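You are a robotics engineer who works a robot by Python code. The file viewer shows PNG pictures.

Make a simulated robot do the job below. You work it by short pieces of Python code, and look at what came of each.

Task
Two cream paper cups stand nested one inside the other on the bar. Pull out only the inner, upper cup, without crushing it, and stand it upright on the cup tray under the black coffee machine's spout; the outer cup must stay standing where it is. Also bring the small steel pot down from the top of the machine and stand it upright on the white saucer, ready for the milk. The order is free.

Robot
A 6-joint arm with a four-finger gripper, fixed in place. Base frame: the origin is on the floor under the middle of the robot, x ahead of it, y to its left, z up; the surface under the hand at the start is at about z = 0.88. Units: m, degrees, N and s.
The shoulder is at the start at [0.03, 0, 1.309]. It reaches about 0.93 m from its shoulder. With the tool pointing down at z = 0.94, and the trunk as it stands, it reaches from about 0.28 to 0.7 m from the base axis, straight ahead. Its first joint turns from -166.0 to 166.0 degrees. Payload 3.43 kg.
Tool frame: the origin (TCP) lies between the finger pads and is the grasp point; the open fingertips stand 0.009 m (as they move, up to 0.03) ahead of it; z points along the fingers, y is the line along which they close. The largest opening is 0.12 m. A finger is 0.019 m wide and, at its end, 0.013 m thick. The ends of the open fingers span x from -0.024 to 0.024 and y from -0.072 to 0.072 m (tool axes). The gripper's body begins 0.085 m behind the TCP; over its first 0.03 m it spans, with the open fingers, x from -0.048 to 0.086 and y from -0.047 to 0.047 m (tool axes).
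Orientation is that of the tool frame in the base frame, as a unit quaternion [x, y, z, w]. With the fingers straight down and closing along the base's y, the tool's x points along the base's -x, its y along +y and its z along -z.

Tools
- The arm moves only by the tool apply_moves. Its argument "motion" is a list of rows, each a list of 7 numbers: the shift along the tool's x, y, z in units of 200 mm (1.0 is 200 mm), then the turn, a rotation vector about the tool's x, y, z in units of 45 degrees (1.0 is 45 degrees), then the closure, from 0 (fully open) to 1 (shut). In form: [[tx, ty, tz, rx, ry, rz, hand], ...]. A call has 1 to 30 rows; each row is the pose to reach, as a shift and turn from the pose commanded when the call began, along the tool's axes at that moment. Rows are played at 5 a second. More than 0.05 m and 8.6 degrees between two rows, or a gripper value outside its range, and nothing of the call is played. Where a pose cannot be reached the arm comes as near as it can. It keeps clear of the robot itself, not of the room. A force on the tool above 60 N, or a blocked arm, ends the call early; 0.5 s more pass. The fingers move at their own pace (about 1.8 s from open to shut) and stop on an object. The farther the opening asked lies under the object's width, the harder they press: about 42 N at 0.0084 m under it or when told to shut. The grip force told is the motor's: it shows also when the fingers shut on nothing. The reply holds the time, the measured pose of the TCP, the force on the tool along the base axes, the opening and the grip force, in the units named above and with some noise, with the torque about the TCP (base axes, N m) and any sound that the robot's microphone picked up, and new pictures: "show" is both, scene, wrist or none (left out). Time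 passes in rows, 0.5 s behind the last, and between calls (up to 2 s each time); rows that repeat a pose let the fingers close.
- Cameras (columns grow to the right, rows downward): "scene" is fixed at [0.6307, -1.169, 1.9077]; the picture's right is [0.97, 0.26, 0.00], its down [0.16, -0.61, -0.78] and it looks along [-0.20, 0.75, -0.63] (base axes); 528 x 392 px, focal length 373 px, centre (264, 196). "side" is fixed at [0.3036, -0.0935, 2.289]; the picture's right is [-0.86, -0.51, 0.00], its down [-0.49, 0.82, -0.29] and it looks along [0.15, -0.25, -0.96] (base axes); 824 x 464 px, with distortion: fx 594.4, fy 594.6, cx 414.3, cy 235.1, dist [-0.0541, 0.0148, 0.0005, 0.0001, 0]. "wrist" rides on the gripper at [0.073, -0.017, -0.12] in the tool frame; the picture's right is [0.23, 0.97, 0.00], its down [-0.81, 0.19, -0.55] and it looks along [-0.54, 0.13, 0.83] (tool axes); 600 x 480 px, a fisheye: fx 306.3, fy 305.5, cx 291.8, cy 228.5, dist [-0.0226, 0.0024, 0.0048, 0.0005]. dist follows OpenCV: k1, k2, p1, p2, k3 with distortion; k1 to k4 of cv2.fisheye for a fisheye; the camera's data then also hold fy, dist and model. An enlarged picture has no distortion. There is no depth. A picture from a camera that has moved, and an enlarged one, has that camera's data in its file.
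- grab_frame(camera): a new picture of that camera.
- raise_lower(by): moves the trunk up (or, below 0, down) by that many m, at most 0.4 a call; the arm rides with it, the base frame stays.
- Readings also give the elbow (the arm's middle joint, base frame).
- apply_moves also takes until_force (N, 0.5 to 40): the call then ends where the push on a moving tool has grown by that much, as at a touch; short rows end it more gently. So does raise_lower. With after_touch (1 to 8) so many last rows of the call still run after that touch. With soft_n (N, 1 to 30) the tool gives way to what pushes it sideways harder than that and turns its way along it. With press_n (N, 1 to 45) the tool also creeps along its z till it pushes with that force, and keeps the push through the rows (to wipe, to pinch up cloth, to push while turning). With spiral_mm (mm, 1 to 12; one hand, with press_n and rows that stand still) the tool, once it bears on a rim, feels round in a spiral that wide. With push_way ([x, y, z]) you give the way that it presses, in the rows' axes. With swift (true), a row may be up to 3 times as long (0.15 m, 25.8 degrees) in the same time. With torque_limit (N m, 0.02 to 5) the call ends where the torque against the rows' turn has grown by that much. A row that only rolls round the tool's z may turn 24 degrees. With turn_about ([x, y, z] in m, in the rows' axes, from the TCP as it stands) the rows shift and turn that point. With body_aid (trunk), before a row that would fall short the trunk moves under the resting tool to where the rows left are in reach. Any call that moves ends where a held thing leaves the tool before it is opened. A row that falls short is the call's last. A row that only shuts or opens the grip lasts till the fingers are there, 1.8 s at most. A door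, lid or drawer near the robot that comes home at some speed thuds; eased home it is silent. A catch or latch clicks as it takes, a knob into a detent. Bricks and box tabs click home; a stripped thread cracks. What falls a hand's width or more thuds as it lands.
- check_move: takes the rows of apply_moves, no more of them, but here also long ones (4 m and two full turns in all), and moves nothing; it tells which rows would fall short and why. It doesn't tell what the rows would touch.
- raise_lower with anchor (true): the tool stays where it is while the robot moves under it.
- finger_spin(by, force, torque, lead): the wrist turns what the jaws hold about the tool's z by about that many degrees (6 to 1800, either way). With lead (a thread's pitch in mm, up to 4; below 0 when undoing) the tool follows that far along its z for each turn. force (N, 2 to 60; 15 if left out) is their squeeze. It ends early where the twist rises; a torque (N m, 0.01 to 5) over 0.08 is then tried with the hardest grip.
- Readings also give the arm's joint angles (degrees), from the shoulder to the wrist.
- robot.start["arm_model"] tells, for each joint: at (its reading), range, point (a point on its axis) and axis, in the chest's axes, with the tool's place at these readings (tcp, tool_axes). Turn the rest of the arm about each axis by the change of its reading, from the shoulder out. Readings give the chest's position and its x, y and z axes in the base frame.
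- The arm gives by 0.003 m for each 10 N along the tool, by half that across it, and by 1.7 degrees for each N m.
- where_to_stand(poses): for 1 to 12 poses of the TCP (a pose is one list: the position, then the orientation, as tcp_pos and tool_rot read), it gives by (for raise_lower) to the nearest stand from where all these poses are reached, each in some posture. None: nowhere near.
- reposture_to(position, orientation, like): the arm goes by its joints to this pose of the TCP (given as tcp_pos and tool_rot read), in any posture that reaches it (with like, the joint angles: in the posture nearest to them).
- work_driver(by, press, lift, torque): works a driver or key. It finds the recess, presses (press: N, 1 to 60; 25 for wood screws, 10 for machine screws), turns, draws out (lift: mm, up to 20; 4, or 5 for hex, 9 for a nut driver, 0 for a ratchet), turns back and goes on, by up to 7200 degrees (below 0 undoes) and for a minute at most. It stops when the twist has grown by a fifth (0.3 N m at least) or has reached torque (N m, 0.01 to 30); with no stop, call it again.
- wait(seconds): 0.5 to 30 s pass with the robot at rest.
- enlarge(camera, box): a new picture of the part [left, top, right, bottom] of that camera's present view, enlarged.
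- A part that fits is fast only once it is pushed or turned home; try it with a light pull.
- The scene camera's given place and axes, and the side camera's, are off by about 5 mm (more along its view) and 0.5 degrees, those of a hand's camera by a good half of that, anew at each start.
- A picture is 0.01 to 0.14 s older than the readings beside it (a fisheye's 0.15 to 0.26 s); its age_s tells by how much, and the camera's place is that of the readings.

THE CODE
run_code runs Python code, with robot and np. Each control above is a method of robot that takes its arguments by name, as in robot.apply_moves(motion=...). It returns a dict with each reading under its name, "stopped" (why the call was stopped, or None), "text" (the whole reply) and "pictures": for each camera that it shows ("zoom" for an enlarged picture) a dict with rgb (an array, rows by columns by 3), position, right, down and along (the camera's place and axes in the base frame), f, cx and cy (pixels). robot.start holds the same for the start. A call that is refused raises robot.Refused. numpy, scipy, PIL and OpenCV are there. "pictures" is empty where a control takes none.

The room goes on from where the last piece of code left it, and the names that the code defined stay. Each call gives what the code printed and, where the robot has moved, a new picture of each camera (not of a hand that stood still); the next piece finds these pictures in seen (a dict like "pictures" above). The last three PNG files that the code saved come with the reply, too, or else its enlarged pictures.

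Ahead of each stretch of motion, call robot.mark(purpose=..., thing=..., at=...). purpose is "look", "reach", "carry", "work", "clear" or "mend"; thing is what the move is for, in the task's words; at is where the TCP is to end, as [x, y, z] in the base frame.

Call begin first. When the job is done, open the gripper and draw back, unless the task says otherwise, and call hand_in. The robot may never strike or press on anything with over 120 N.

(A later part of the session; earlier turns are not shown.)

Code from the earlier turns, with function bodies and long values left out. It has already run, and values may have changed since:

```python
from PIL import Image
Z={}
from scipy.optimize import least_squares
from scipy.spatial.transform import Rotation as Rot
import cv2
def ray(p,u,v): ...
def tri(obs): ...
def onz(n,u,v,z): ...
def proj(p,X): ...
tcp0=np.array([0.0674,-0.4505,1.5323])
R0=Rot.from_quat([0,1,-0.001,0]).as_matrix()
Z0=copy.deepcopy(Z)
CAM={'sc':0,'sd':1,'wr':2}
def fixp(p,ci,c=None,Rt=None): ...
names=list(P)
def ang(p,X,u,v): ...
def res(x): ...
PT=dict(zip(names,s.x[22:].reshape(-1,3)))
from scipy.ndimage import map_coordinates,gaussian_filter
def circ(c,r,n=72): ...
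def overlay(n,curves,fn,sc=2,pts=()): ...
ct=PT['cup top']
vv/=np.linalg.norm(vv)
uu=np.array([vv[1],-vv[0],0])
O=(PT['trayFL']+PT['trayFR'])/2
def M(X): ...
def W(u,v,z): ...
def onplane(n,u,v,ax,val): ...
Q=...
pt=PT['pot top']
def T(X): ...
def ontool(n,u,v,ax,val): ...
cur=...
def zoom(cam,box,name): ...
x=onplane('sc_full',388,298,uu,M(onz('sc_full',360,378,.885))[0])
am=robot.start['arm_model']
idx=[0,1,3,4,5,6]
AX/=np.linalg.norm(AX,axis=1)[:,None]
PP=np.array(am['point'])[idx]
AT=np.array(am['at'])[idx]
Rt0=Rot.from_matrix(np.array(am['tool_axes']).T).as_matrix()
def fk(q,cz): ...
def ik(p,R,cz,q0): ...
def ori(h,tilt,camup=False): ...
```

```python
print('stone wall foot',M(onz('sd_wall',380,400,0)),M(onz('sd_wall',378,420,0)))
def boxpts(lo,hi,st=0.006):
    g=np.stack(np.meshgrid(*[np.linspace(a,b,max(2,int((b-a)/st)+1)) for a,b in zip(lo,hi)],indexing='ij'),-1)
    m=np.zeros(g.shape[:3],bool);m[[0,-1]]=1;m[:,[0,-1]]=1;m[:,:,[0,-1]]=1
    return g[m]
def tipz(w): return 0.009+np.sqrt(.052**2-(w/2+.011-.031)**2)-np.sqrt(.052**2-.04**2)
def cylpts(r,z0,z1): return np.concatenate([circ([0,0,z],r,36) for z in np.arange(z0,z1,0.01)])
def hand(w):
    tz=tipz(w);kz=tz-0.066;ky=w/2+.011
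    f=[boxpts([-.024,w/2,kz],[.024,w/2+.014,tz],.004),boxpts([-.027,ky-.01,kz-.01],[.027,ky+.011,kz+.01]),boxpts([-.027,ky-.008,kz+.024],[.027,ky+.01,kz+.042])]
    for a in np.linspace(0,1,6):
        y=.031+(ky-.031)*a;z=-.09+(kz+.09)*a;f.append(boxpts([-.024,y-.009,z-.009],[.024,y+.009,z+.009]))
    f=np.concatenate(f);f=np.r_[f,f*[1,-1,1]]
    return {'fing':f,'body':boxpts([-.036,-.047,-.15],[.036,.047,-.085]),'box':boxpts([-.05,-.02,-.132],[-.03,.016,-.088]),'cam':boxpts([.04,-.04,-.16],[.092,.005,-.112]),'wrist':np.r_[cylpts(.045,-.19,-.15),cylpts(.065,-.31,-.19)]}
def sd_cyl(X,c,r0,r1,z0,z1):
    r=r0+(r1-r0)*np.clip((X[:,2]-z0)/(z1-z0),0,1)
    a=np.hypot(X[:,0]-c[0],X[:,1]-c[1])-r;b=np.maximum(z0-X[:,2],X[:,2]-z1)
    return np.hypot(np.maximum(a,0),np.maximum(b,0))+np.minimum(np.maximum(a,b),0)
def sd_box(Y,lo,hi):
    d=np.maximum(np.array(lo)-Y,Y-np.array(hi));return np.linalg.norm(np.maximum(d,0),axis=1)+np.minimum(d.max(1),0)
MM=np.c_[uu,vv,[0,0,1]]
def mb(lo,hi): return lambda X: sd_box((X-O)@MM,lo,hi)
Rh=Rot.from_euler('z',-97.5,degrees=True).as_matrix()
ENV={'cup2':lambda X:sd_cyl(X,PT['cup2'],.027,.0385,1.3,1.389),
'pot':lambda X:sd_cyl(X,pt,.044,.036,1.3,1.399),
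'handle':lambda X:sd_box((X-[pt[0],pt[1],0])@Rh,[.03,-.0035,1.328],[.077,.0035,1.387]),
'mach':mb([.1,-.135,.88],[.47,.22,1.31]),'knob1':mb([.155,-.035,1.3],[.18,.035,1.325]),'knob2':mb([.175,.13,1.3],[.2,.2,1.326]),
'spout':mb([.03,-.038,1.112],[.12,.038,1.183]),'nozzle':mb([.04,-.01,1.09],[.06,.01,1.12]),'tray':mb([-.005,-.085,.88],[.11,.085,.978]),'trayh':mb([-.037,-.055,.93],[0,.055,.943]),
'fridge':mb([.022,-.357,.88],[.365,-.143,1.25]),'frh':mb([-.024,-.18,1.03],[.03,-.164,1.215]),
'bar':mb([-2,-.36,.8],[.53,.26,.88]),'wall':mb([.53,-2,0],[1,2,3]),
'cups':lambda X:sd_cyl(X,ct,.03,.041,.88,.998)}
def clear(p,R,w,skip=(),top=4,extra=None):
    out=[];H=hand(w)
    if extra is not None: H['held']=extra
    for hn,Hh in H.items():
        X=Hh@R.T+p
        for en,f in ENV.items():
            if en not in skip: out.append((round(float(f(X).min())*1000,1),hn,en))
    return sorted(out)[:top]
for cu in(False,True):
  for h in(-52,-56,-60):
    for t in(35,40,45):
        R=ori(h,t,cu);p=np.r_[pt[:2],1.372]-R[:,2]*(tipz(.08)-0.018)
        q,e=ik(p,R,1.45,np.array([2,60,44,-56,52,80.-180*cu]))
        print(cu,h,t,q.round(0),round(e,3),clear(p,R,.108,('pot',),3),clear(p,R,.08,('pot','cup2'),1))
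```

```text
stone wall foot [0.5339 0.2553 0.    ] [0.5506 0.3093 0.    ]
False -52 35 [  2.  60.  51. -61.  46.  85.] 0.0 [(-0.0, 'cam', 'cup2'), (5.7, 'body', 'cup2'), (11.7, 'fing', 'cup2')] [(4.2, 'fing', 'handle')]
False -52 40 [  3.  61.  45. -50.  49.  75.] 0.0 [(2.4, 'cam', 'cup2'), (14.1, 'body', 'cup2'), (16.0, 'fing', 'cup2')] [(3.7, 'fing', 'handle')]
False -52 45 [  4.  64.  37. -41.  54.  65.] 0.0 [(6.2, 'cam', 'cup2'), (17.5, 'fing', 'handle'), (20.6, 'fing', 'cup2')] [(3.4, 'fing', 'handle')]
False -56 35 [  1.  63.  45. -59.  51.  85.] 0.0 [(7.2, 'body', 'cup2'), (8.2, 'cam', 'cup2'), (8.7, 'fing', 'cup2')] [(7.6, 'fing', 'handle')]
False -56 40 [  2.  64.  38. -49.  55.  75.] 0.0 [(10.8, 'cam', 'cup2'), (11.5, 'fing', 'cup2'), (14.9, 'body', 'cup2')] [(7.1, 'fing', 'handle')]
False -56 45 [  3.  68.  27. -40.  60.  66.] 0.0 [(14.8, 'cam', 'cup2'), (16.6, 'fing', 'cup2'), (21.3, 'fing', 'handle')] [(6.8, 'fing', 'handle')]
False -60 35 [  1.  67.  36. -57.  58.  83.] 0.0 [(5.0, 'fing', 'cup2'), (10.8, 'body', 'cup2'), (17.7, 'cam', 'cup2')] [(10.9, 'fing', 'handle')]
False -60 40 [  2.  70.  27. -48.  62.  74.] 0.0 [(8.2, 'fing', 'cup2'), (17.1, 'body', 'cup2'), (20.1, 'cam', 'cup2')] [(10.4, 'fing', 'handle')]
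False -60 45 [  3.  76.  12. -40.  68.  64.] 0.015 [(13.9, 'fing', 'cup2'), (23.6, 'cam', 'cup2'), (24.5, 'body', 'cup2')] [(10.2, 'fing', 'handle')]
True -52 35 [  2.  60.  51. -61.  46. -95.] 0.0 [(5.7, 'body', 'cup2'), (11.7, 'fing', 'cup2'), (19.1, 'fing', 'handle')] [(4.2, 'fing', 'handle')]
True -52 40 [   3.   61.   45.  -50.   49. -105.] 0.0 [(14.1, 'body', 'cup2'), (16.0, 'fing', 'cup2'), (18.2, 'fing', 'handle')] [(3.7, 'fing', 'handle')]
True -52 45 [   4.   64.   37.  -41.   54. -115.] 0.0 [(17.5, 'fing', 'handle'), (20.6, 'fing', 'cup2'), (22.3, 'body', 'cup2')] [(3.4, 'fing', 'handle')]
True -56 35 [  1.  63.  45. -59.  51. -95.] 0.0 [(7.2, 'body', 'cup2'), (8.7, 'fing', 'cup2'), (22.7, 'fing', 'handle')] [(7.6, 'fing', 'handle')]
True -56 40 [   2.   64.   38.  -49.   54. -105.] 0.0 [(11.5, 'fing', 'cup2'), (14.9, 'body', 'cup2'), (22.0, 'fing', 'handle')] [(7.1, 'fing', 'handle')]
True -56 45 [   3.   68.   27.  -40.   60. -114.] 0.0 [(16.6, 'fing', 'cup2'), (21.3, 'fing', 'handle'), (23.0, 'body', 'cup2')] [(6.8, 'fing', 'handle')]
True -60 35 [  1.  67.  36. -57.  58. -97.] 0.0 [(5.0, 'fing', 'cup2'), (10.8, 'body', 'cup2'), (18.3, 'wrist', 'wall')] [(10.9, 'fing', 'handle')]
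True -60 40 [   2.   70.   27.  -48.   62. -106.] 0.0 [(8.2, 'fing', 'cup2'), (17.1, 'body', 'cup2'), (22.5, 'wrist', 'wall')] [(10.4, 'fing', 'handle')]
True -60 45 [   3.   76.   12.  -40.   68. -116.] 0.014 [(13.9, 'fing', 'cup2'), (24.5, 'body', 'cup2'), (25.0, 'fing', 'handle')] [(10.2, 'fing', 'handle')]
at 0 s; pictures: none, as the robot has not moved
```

```python
from scipy.spatial.transform import Slerp
from scipy.interpolate import BSpline
CMD={'p':tcp0.copy(),'R':R0.copy(),'w':0.12}
LAST=robot.start
def rows_of(poses):
    return [list(map(float,np.r_[CMD['R'].T@(p-CMD['p'])/0.2,np.degrees(Rot.from_matrix(CMD['R'].T@R).as_rotvec())/45,np.clip(1-w/0.12,0,1)])) for p,R,w in poses]
def ease(n,a=0.3):
    t=(np.arange(400)+.5)/400;v=np.sin(np.pi/2*np.clip(np.minimum(t,1-t)/a,0,1))**1.5
    s=np.r_[0,np.cumsum(v)];s/=s[-1];return np.interp(np.arange(1,n+1)/n,np.linspace(0,1,401),s)
def spline(ctrl,n,a=0.3,k=None):
    # ctrl rows: x,y,z,heading,tilt,opening ; clamped B-spline, timed by arc length
    C=np.array(ctrl,float);k=min(k or 3,len(C)-1)
    kn=np.r_[np.zeros(k),np.linspace(0,1,len(C)-k+1),np.ones(k)]
    S=BSpline(kn,C,k)(np.linspace(0,1,600));d=np.diff(S,axis=0)
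    L=np.r_[0,np.cumsum(np.sqrt((d[:,:3]**2).sum(1)+(d[:,3:5]**2).sum(1)*0.005**2)+1e-12)]
    out=np.array([np.interp(ease(n,a)*L[-1],L,S[:,j]) for j in range(6)]).T
    return [(o[:3],ori(o[3],o[4]),o[5]) for o in out]
def qnow(): return np.array(LAST['joint angles'])[idx]
def sim(poses,cz=None,q=None,skip=(),extra=None,start=None,every=1):
    cz=LAST['chest position'][2] if cz is None else cz;q=qnow() if q is None else q
    pp,RR=(CMD['p'],CMD['R']) if start is None else start[:2]
    for i,(p,R,w) in enumerate(poses):
        q,e=ik(p,R,cz,q)
        if i%every==0 or i==len(poses)-1: print(i,p.round(3),'%.3f %.1f'%(np.linalg.norm(p-pp),np.degrees(Rot.from_matrix(R@RR.T).magnitude())),q.round(0),round(e,3),clear(p,R,w,skip,2,extra))
        pp,RR=p,R
    return q
def status(r):
    global LAST;LAST=r;print(r['text'])
    print('err mm',(np.array(r['tcp_pos'])-CMD['p'])*1000,'deg',np.degrees(Rot.from_matrix(Rot.from_quat(r['tool_rot']).as_matrix()@CMD['R'].T).as_rotvec()))
def go(poses,**kw):
    r=robot.apply_moves(motion=rows_of(poses),**kw)
    if r['stopped'] is None: CMD['p'],CMD['R'],CMD['w']=np.array(poses[-1][0]),poses[-1][1],poses[-1][2]
    else:
        print('STOPPED',r['stopped']);CMD['p']=np.array(r['tcp_pos']);CMD['R']=Rot.from_quat(r['tool_rot']).as_matrix()
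    status(r);return r
print(np.abs(ori(0,90)-R0).max())
hP,tP=-55,44;RP=ori(hP,tP);gP=np.r_[pt[:2],1.376]-RP[:,2]*(tipz(.08)-0.018)
preP=gP-RP[:,2]*0.085+[-.008,0,0.02]
print(gP,preP)
m1=spline([[*tcp0,0,90,.12],[.42,-.3,1.53,-25,62,.115],[*(preP+[-.09,.02,.06]),hP+5,tP,.108],[*preP,hP,tP,.108]],26)
q=sim(m1,1.44,every=2)
m2=spline([[*preP,hP,tP,.108],[*gP,hP,tP,.108]],8);q=sim(m2,1.44,q,start=m1[-1])
quat=lambda R:[float(a) for a in Rot.from_matrix(R).as_quat()]
print(robot.where_to_stand(poses=[[*map(float,p),*quat(R)] for p,R in [(gP,RP),(preP,RP),(gP+[-.01,0,.04],RP),([.029,-.649,.96],ori(-90,tP)),([.242,-.64,1.005],ori(-72,0)),(W(.04,0,1.075),ori(28,0))]])['text'])
```

```text
0.001999998000002
[ 0.7979 -0.1846  1.38  ] [ 0.7548 -0.1345  1.4591]
0 [ 0.069 -0.45   1.532] 0.001 0.2 [ 85.  14.  81.   0.  85. -85.] 0.0 [(419.5, 'fing', 'mach'), (478.4, 'body', 'mach')]
2 [ 0.087 -0.442  1.532] 0.013 1.3 [ 84.  13.  83.   2.  84. -82.] 0.0 [(401.7, 'fing', 'mach'), (462.2, 'fing', 'knob2')]
4 [ 0.132 -0.422  1.532] 0.028 2.7 [ 79.  10.  87.   5.  82. -75.] 0.0 [(360.1, 'fing', 'mach'), (417.0, 'fing', 'knob2')]
6 [ 0.197 -0.392  1.531] 0.038 3.7 [ 72.   6.  92.   9.  77. -64.] 0.0 [(305.0, 'fing', 'mach'), (354.3, 'fing', 'knob2')]
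8 [ 0.268 -0.357  1.529] 0.040 3.9 [ 63.   3.  98.  12.  69. -51.] 0.0 [(256.1, 'fing', 'mach'), (292.1, 'fing', 'knob2')]
10 [ 0.339 -0.32   1.527] 0.040 3.9 [ 52.   0. 102.  12.  60. -36.] 0.0 [(213.4, 'fing', 'mach'), (239.2, 'fing', 'knob2')]
12 [ 0.41  -0.282  1.524] 0.040 3.9 [ 40.   0. 104.   8.  50. -17.] 0.0 [(191.4, 'fing', 'knob2'), (192.6, 'fing', 'mach')]
14 [ 0.481 -0.244  1.52 ] 0.040 3.9 [ 27.   4. 103.  -4.  42.   8.] 0.0 [(163.3, 'fing', 'cup2'), (170.2, 'fing', 'knob2')]
16 [ 0.551 -0.206  1.513] 0.040 3.9 [ 16.  10.  98. -21.  39.  35.] 0.0 [(107.1, 'fing', 'cup2'), (168.8, 'fing', 'knob2')]
18 [ 0.623 -0.17   1.503] 0.040 3.8 [  7.  21.  88. -36.  43.  58.] 0.0 [(87.4, 'fing', 'cup2'), (136.5, 'fing', 'pot')]
20 [ 0.689 -0.143  1.488] 0.035 3.0 [  1.  33.  72. -43.  51.  70.] 0.0 [(71.5, 'fing', 'cup2'), (97.6, 'fing', 'pot')]
22 [ 0.735 -0.133  1.47 ] 0.022 1.5 [ -1.  44.  57. -44.  57.  72.] 0.0 [(53.6, 'fing', 'cup2'), (57.7, 'wrist', 'wall')]
24 [ 0.754 -0.134  1.46 ] 0.007 0.4 [ -1.  49.  49. -43.  60.  71.] 0.0 [(40.7, 'wrist', 'wall'), (43.3, 'fing', 'cup2')]
25 [ 0.755 -0.134  1.459] 0.002 0.1 [ -1.  50.  48. -43.  60.  71.] 0.0 [(39.7, 'wrist', 'wall'), (42.5, 'fing', 'cup2')]
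0 [ 0.756 -0.136  1.456] 0.004 0.0 [ -1.  50.  48. -43.  60.  71.] 0.0 [(39.9, 'wrist', 'wall'), (40.2, 'fing', 'cup2')]
1 [ 0.762 -0.143  1.446] 0.013 0.0 [ -0.  52.  47. -43.  60.  71.] 0.0 [(33.2, 'fing', 'cup2'), (40.6, 'wrist', 'wall')]
2 [ 0.769 -0.151  1.433] 0.017 0.0 [  0.  54.  44. -43.  59.  70.] 0.0 [(29.9, 'fing', 'cup2'), (34.5, 'fing', 'pot')]
3 [ 0.776 -0.16   1.42 ] 0.018 0.0 [  1.  57.  42. -43.  58.  70.] 0.0 [(23.3, 'fing', 'pot'), (24.5, 'fing', 'cup2')]
4 [ 0.784 -0.168  1.406] 0.018 0.0 [  2.  59.  39. -43.  58.  69.] 0.0 [(16.8, 'fing', 'pot'), (22.7, 'fing', 'cup2')]
5 [ 0.791 -0.177  1.393] 0.017 0.0 [  3.  62.  35. -42.  58.  67.] 0.0 [(15.7, 'fing', 'pot'), (21.0, 'fing', 'cup2')]
6 [ 0.796 -0.183  1.383] 0.013 0.0 [  3.  65.  31. -42.  59.  66.] 0.0 [(15.1, 'fing', 'pot'), (15.8, 'cam', 'cup2')]
7 [ 0.798 -0.185  1.38 ] 0.004 0.0 [  3.  66.  30. -41.  59.  66.] 0.0 [(13.4, 'cam', 'cup2'), (14.9, 'fing', 'pot')]
by: None
at 0 s; pictures: scene, wrist, side
```

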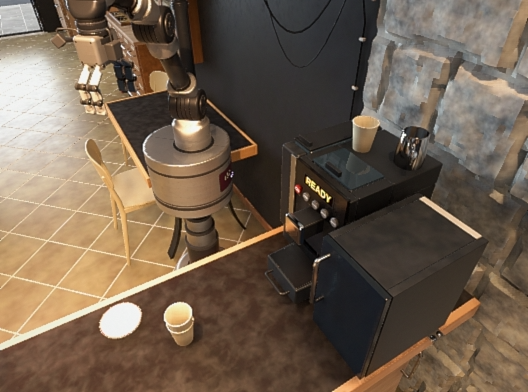

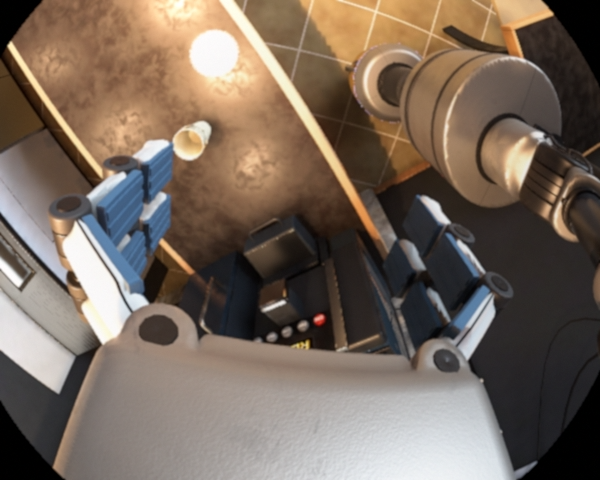

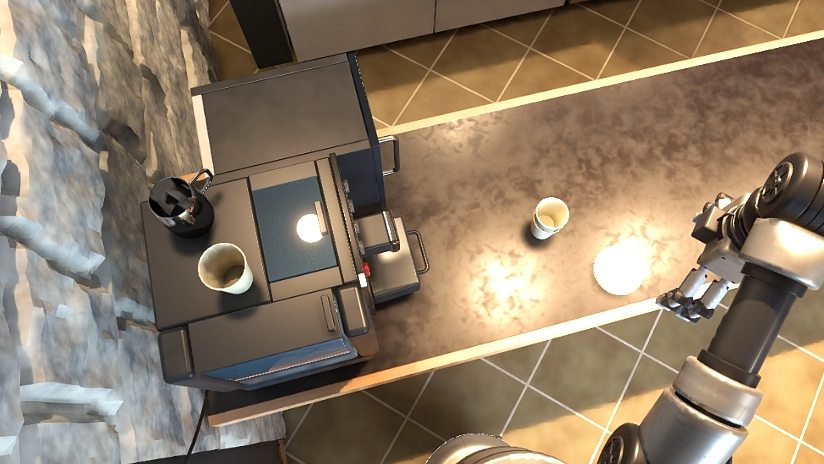

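```python
def wts(l): return robot.where_to_stand(poses=[[*map(float,p),*quat(R)] for p,R in l])['text']
for nm,l in {'g':[(gP,RP)],'pre':[(preP,RP)],'lift':[(gP+[-.01,0,.04],RP)],'sau':[([.029,-.649,.96],ori(-90,tP))],'cup':[([.242,-.64,1.005],ori(-72,0))],'tray':[(W(.04,0,1.075),ori(28,0))],'tray45':[(W(.04,0,1.075),ori(45,0))]}.items(): print(nm,wts(l))
def rect(n,u0):
    v,z=np.meshgrid(np.arange(.55,-.15,-.002),np.arange(1.75,1.15,-.002))
    X=O+uu*u0+v.reshape(-1,1)*vv+z.reshape(-1,1)*np.array([0,0,1])
    q=proj(Z[n],X).reshape(*v.shape,2).astype(np.float32)
    return cv2.remap(np.ascontiguousarray(Z[n]['rgb']),q[...,0],q[...,1],cv2.INTER_LINEAR)
Image.fromarray(np.vstack([np.hstack([rect(n,u0) for u0 in(.50,.53,.56)]) for n in('sc_wall','sd_wall')])).save('wall.png')
for u0 in np.arange(.46,.60,.01):
    a,b=[rect(n,u0).mean(2) for n in('sc_wall','sd_wall')]
    m=(cv2.erode(((a>0)&(b>0)).astype(np.uint8),np.ones((21,21)))>0);m[225:]=0;m[:,:80]=0
    a,b=[gaussian_filter(x,1.5)-gaussian_filter(x,8) for x in(a,b)]
    print(round(u0,2),m.sum(),round(np.corrcoef(a[m],b[m])[0,1],3))
```

```text
g by: None
pre by: 0.2
lift by: None
sau by: 0.0
cup by: 0.0
tray by: -0.2
tray45 by: -0.2
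0.46 40440 -0.024
0.47 39600 0.058
0.48 39174 0.058
0.49 38387 -0.074
0.5 37338 -0.042
0.51 36034 0.03
0.52 34880 -0.071
0.53 32744 -0.122
0.54 30948 0.14
0.55 29250 0.37
0.56 27844 0.16
0.57 25903 -0.176
0.58 24280 0.01
0.59 22653 0.028
at 0 s; pictures: scene, wrist, side, wall.png
```

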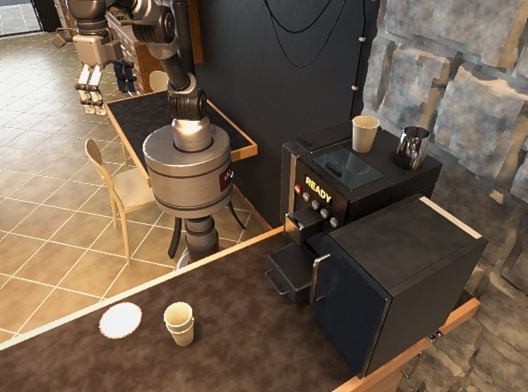

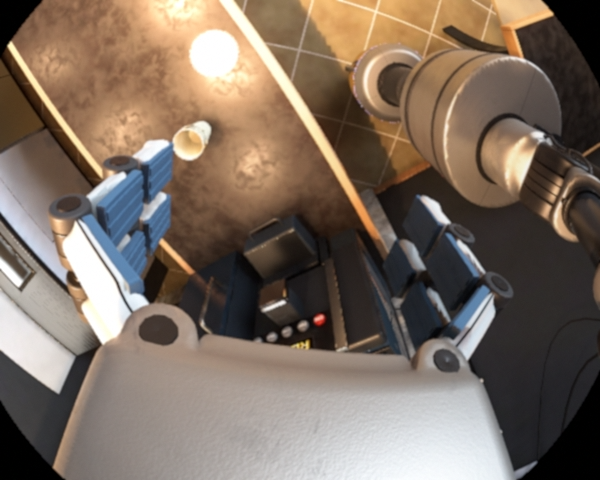

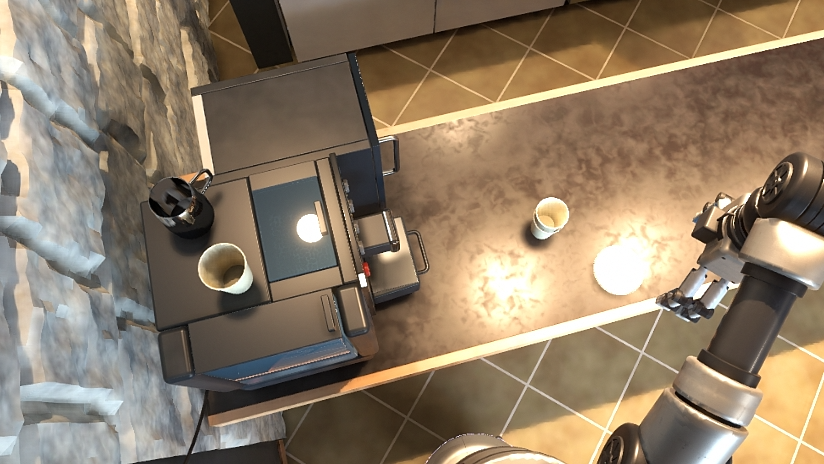

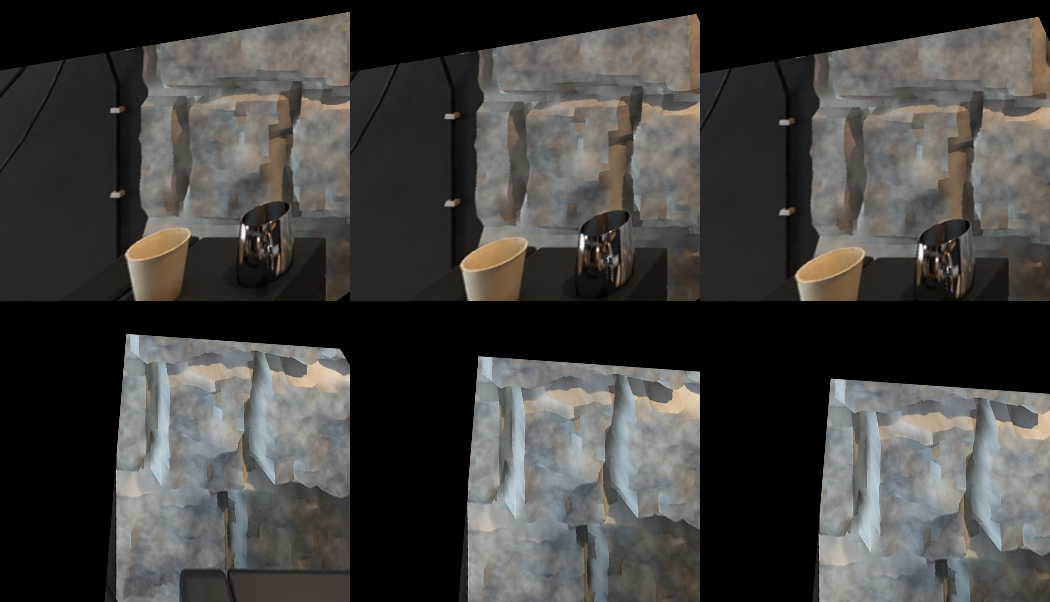

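```python
ENV['wall']=mb([.54,-2,0],[1,2,3])
def chk(poses,dz=0):
    return robot.check_move(motion=rows_of([(np.array(p)-[0,0,dz],R,w) for p,R,w in poses]))['text']
for dz in(.13,.2):
    print(dz,chk(m1[1::2]+m2[1::2]+[(gP+[0,0,.015],RP,.08),(gP+[-.01,0,.04],RP,.08)],dz))
for h,t in[(-52,42),(-50,40),(-45,40),(-55,35)]:
    R=ori(h,t);print(h,t,wts([(gP,R)]),ik(gP,R,1.51,np.array([2,60,44,-56,52,80.]))[0].round(0))
```

```text
0.13 every row is in reach
0.2 every row is in reach
-52 42 by: None [  3.  65.  45. -51.  46.  78.]
-50 40 by: 0.2 [  3.  63.  50. -56.  42.  82.]
-45 40 by: 0.2 [  4.  61.  56. -57.  36.  80.]
-55 35 by: None [  2.  66.  48. -64.  47.  92.]
at 0 s; pictures: scene, wrist, side
```

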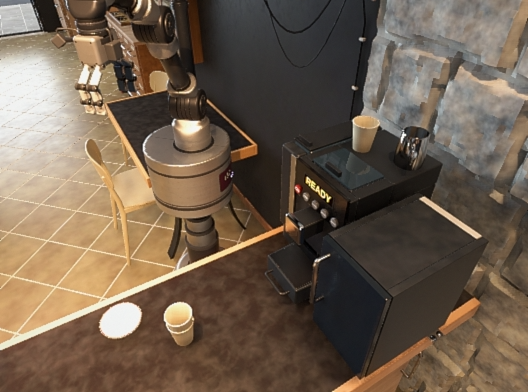

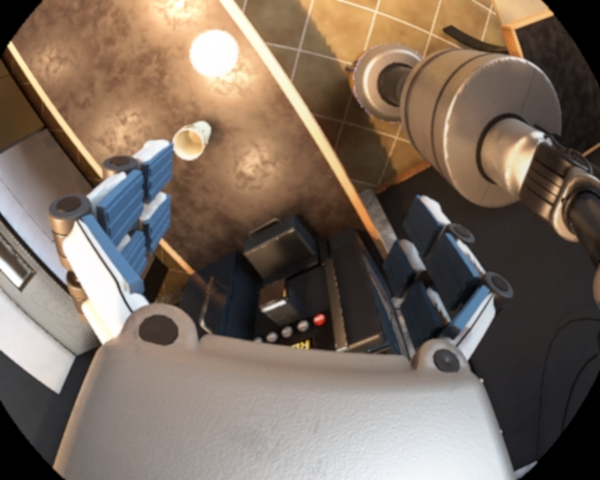

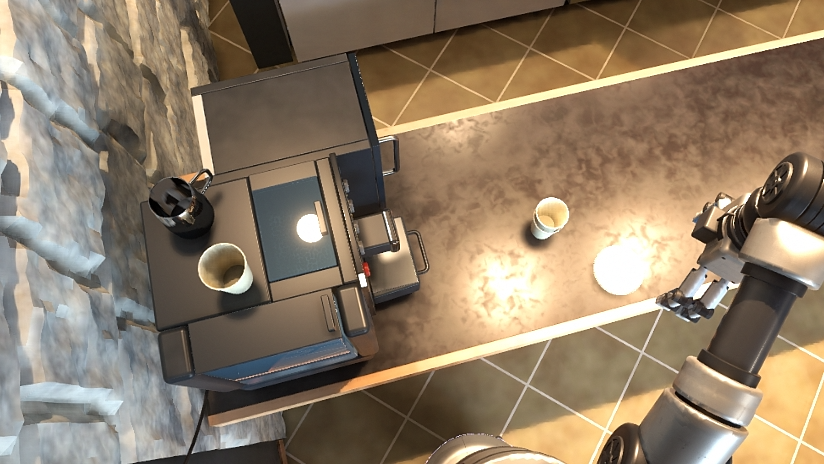

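```python
robot.mark(purpose='reach',thing='small steel pot',at=[float(a) for a in gP])
r=robot.raise_lower(by=0.18,anchor=True);status(r)
if np.linalg.norm(np.array(r['tcp_pos'])-CMD['p'])>0.0015:
    CMD['p']=np.array(r['tcp_pos']);CMD['R']=Rot.from_quat(r['tool_rot']).as_matrix()
m1=spline([[*CMD['p'],0,90,.12],[.42,-.3,1.53,-25,62,.115],[*(preP+[-.09,.02,.06]),hP+5,tP,.108],[*preP,hP,tP,.108]],25)
c=chk(m1);print(c)
if c.startswith('every') and r['stopped'] is None: r=go(m1)
```

```text
t: 3.4
tcp_pos: [0.0672, -0.4507, 1.5318]
tool_rot: [0.0, 1.0, -0.001, 0.0]
force: [0.2, -0.2, 0.4]
torque: [0.0, 0.0, 0.0]
width: 0.12
gripper_force: 0.1
joint angles: [85.2, 15.1, 0.0, 88.6, 0.0, 76.4, -85.2]
elbow: [0.042, -0.1257, 1.8218]
trunk travel left (down, up): [-0.4, 0.04]
chest position: [-0.0003, 0.0001, 1.4899]
chest axes: [[1.0, 0.0, 0.0], [0.0, 1.0, 0.0], [0.0, 0.0, 1.0]]
err mm [-0.2 -0.2 -0.5] deg [0. 0. 0.]
every row is in reach
t: 8.6
tcp_pos: [0.7564, -0.1355, 1.4615]
tool_rot: [0.424, 0.818, -0.179, 0.346]
force: [-0.3, 0.8, -1.4]
torque: [0.0, -0.04, 0.02]
width: 0.1074
gripper_force: 0.1
joint angles: [-0.9, 51.1, 0.0, 53.7, -46.0, 55.3, 76.3]
elbow: [0.326, 0.0032, 1.6826]
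joints allow a turn about the tool's z of: [90.0, -250.0]
trunk travel left (down, up): [-0.4, 0.04]
chest position: [-0.0002, 0.0002, 1.4899]
chest axes: [[1.0, 0.0, -0.0001], [0.0, 1.0, -0.0001], [0.0001, 0.0001, 1.0]]
err mm [ 1.5611 -1.0141  2.4434] deg [0.1508 0.0666 0.2149]
at 9 s; pictures: scene, wrist, side
```

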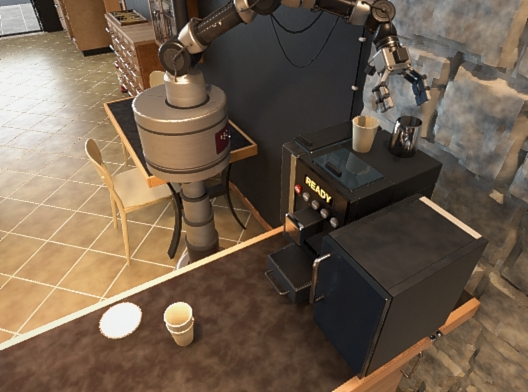

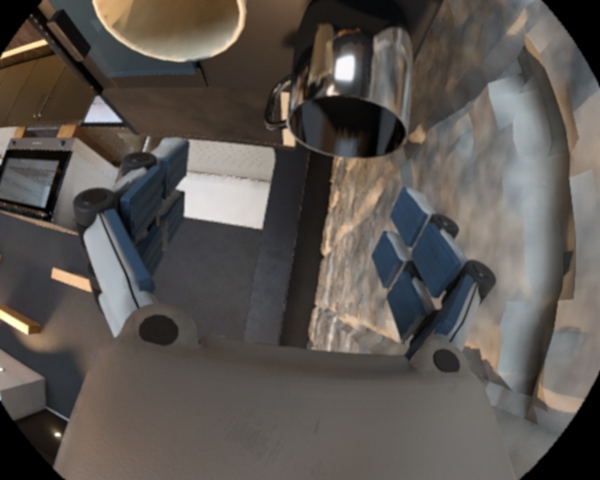

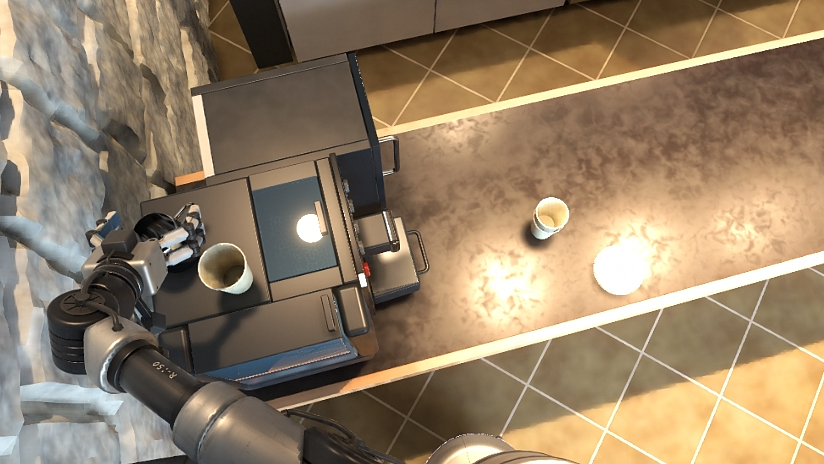

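```python
zoom('scene',[340,60,450,170],'sc_pot2')
zoom('side',[80,180,260,310],'sd_pot2')
zoom('wrist',[240,0,440,180],'wr_pot2')
print(Z['wr_pot2']['position'])
```

```text
[ 0.6638 -0.0334  1.4927]
at 9 s; pictures: sc_pot2.png, sd_pot2.png, wr_pot2.png
```

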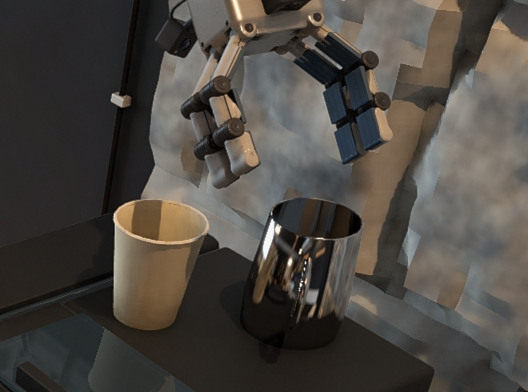

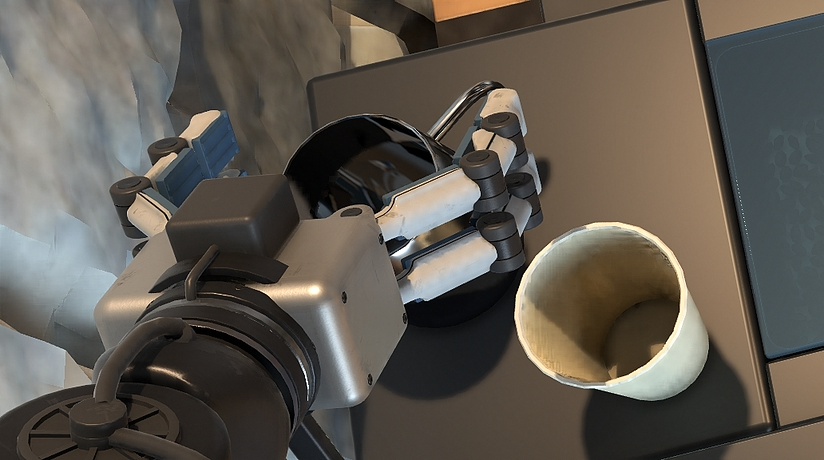

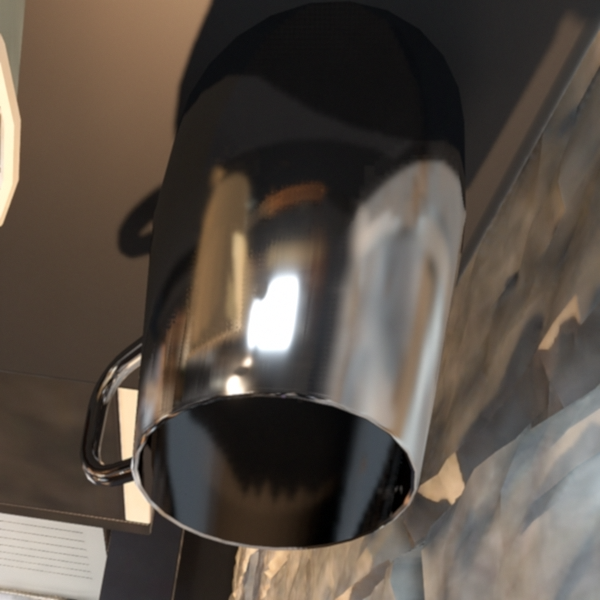

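```python
def fitcirc(obs,x0,fixr=None):
    def f(x):
        r=[]
        for n,l in obs.items():
            q=proj(Z[n],circ(x[:3],fixr or x[3],1440));dist=(x[:3]-Z[n]['position'])@Z[n]['along']
            for u,v in l: r.append(cv2.pointPolygonTest(q.astype(np.float32),(float(u),float(v)),True)/Z[n]['f']*dist*1000)
        return np.array(r)
    s=least_squares(f,x0,diff_step=1e-4,x_scale=1e-3);return s.x,s.fun.round(1)
obs={'sc_pot2':[(271,212),(363,223),(308,197),(325,240)],'sd_pot2':[(285,170),(315,131),(365,114),(420,129),(447,160)],'wr_pot2':[(131,470),(165,415),(265,392),(360,415),(418,485),(380,532),(290,549),(180,528)]}
print(fitcirc(obs,[.79,-.14,1.398,.036]))
for n in obs:
    Q=np.array([onz(n,u,v,1.3984) for u,v in obs[n]]);s=least_squares(lambda x:np.hypot(*(Q[:,:2]-x[:2]).T)-x[2],[.79,-.14,.036]);print(n,s.x)
print(fitcirc({'wr_pot2':obs['wr_pot2']},[.79,-.14,1.398,.036],.0358))
print('cup2',fitcirc({'sc_pot2':[(112,217),(209,228),(150,199),(170,246)],'sd_pot2':[(514,310),(687,295),(610,222),(590,389)]},[.665,-.139,1.387,.038]))
pt_old=pt.copy();pt=fitcirc(obs,[.79,-.14,1.398,.036])[0][:3];print(pt,M(pt),pt-pt_old)
def hcurve(a): return np.array([[pt[0]+r*np.cos(np.radians(a)),pt[1]+r*np.sin(np.radians(a)),z] for r,z in[(.0375,1.382),(.05,1.382),(.065,1.382),(.073,1.376),(.073,1.362),(.0725,1.349),(.0634,1.337),(.052,1.334),(.042,1.332)]])
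cur=[circ(pt,0.0358),circ([pt[0],pt[1],1.30],0.040),hcurve(-97.5),circ(PT['cup2'],.0383)]
for n in obs: overlay(n,cur,'o_'+n+'.png')
```

```text
(array([ 0.7837, -0.1295,  1.4006,  0.0353]), array([ 1.1, -1.2, -0.7, -0.6, -0.9,  0.2,  2. ,  1.2, -2.6, -0. , -0.3, -0.1,  1. ,  0.3, -0.3,  0.6, -0.1]))
sc_pot2 [ 0.7855 -0.1245  0.0362]
sd_pot2 [ 0.7816 -0.1253  0.0387]
wr_pot2 [ 0.7863 -0.1319  0.0359]
(array([ 0.7857, -0.1314,  1.3991,  0.036 ]), array([ 0.1, -0.3, -0.3,  0.6, -0.1, -0.5,  0.6,  0. ]))
cup2 (array([ 0.665 , -0.1388,  1.3865,  0.0388]), array([-0.6,  0.1, -0.9, -1. ,  0. ,  0.7,  0.2,  0.5]))
[ 0.7837 -0.1295  1.4006] [ 0.4101 -0.0131  1.4006] [-0.0166  0.0585  0.0022]
at 9 s; pictures: o_sc_pot2.png, o_sd_pot2.png, o_wr_pot2.png
```

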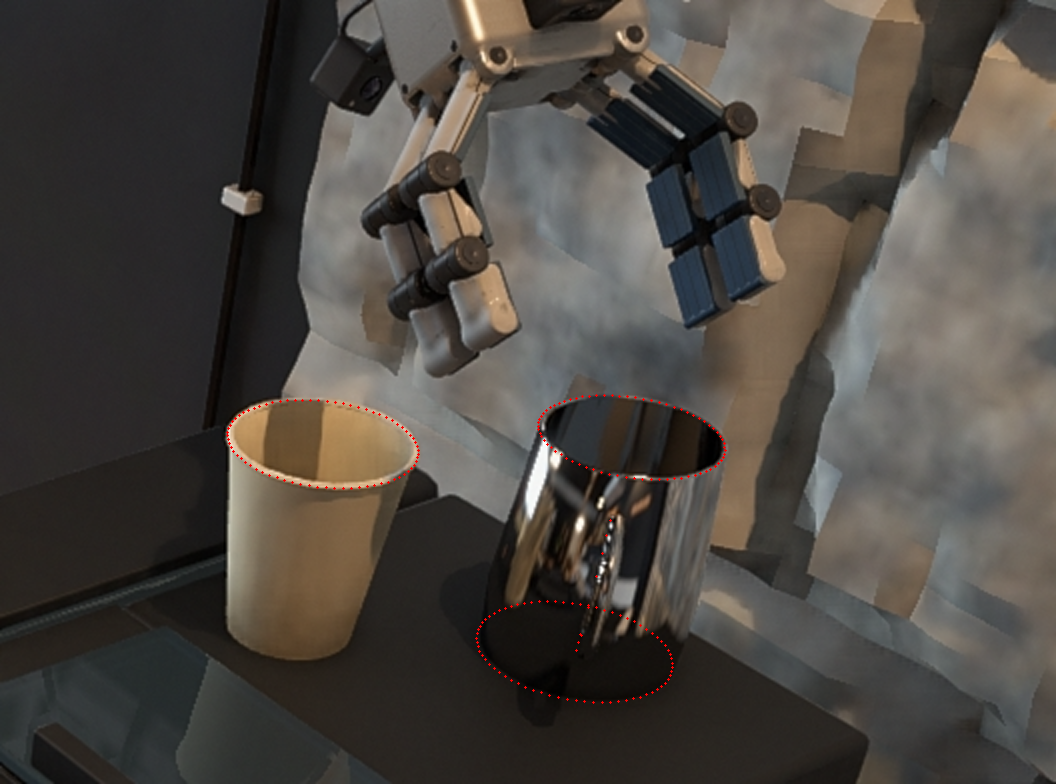

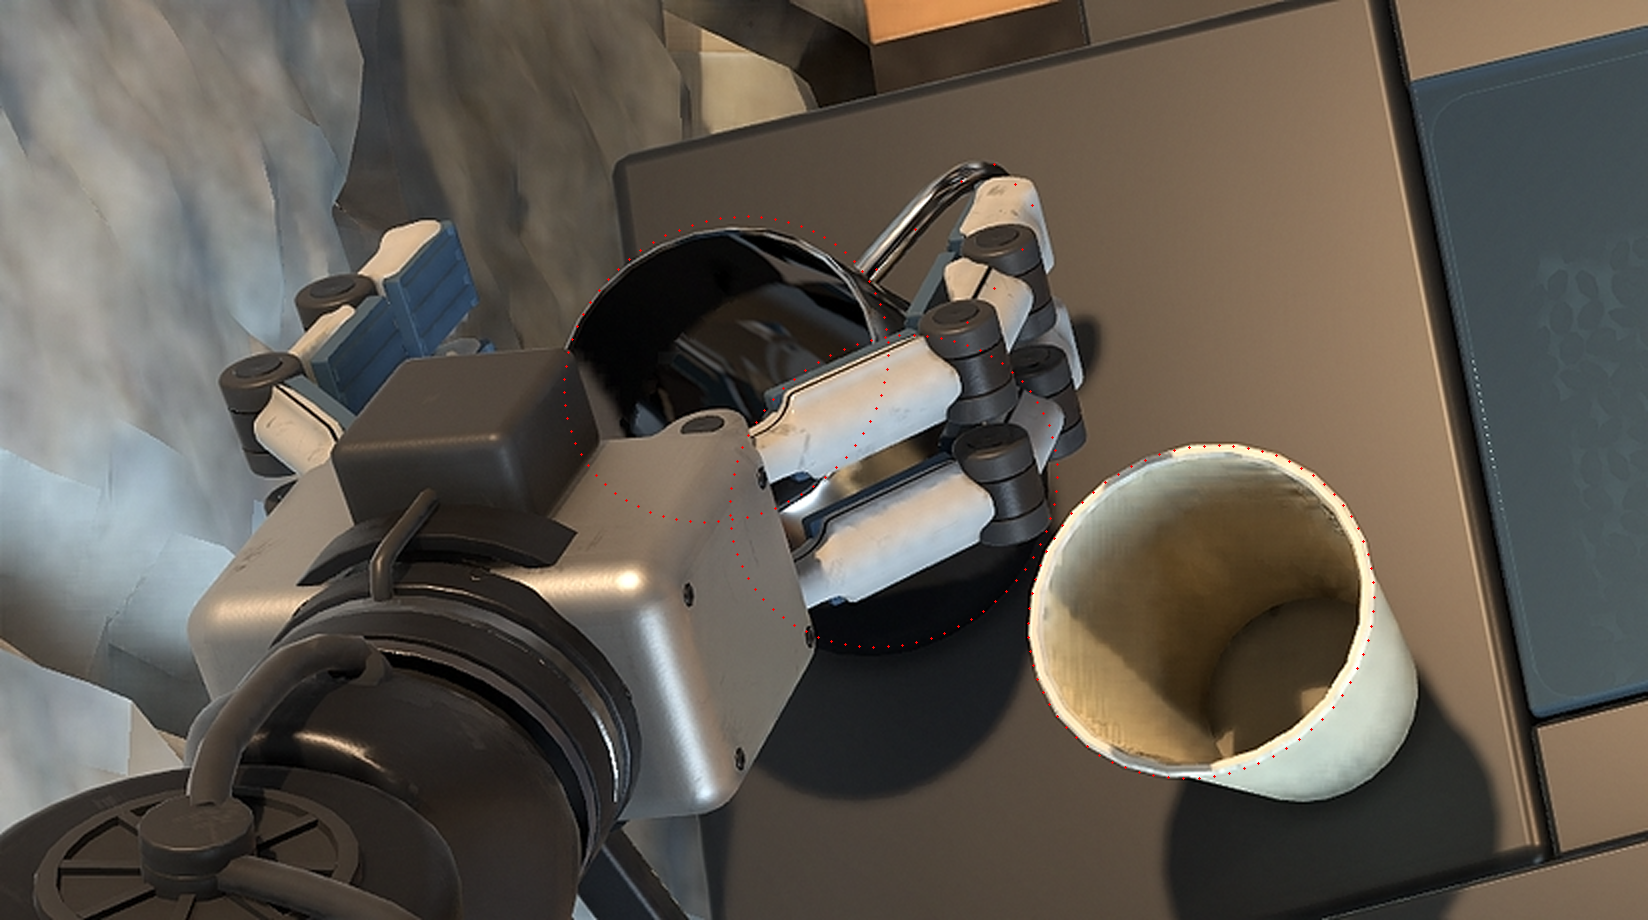

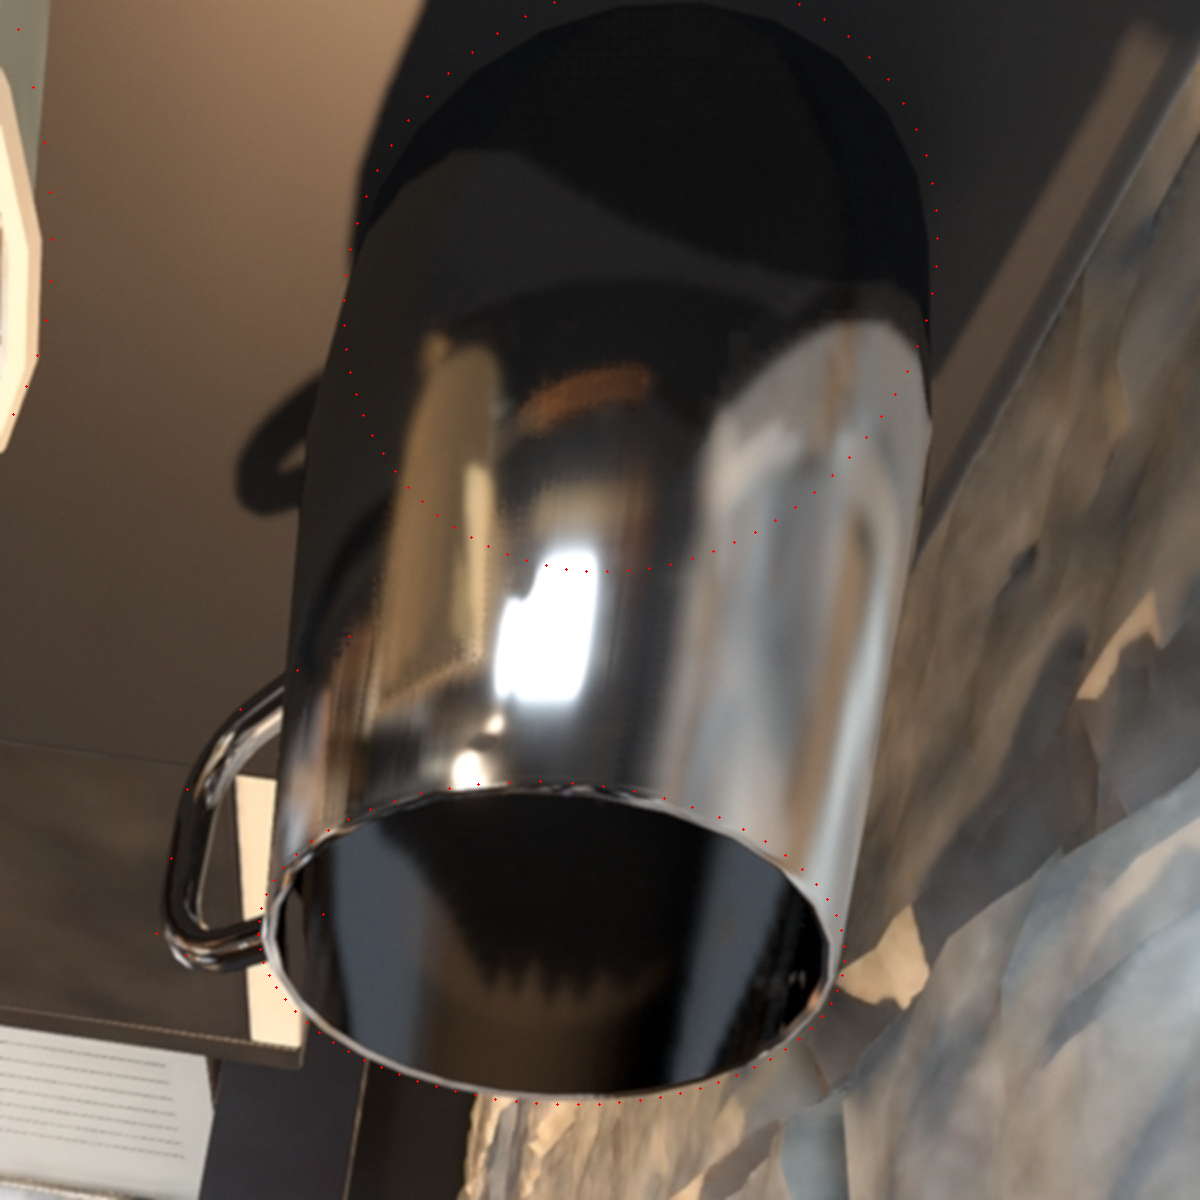

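```python
r=robot.grab_frame(camera='wrist');print(r['text'],r['pictures']['wrist']['position'])
def cur_pose(r=None):
    r=r or LAST;return np.array(r['tcp_pos']),Rot.from_quat(r['tool_rot']).as_matrix()
def pose_from_cam(p):
    p0=robot.start['pictures']['wrist'];A0=np.c_[p0['right'],p0['down'],p0['along']];A=np.c_[p['right'],p['down'],p['along']]
    R=Rot.from_matrix(A@np.linalg.inv(A0)@R0).as_matrix();return p['position']-R@(R0.T@(p0['position']-tcp0)),R
p1,R1=pose_from_cam(Z0['wr_pot2']);print(p1,cur_pose()[0])
K={'knuckle R':[('sc_pot2',222,84),('sd_pot2',479,157)],'knuckle L':[('sc_pot2',370,60),('sd_pot2',128,184)],'k2 R':[('sc_pot2',235.5,127),('sd_pot2',499,120)],'k2 L':[('sc_pot2',382.5,101),('sd_pot2',165,145)],'pivot R':[('sc_pot2',249.5,28),('sd_pot2',351,212)]}
for k,o in K.items():
    x,e=tri(o);print(k,x,R1.T@(x-p1),e)
zoom('wrist',[70,0,270,110],'wr_cup2')
overlay('wr_cup2',[circ(PT['cup2'],.0383)],'o1.png',1)
```

```text
taken [ 0.6631 -0.0325  1.4933]
[ 0.7562 -0.1348  1.4601] [ 0.7564 -0.1355  1.4615]
knuckle R [ 0.6901 -0.1565  1.5131] [-0.0238 -0.0667 -0.0514] [np.float64(0.0), np.float64(0.0)]
knuckle L [ 0.8007 -0.0782  1.5127] [-0.023   0.0689 -0.0517] [np.float64(0.4), np.float64(0.4)]
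k2 R [ 0.7048 -0.1754  1.4888] [-0.0232 -0.0654 -0.0173] [np.float64(0.1), np.float64(0.1)]
k2 L [ 0.8143 -0.0982  1.489 ] [-0.0229  0.0685 -0.0177] [np.float64(0.0), np.float64(0.0)]
pivot R [ 0.7042 -0.1124  1.5409] [-0.0242 -0.0298 -0.0909] [np.float64(0.1), np.float64(0.1)]
at 9 s; pictures: wr_cup2.png, o1.png
```

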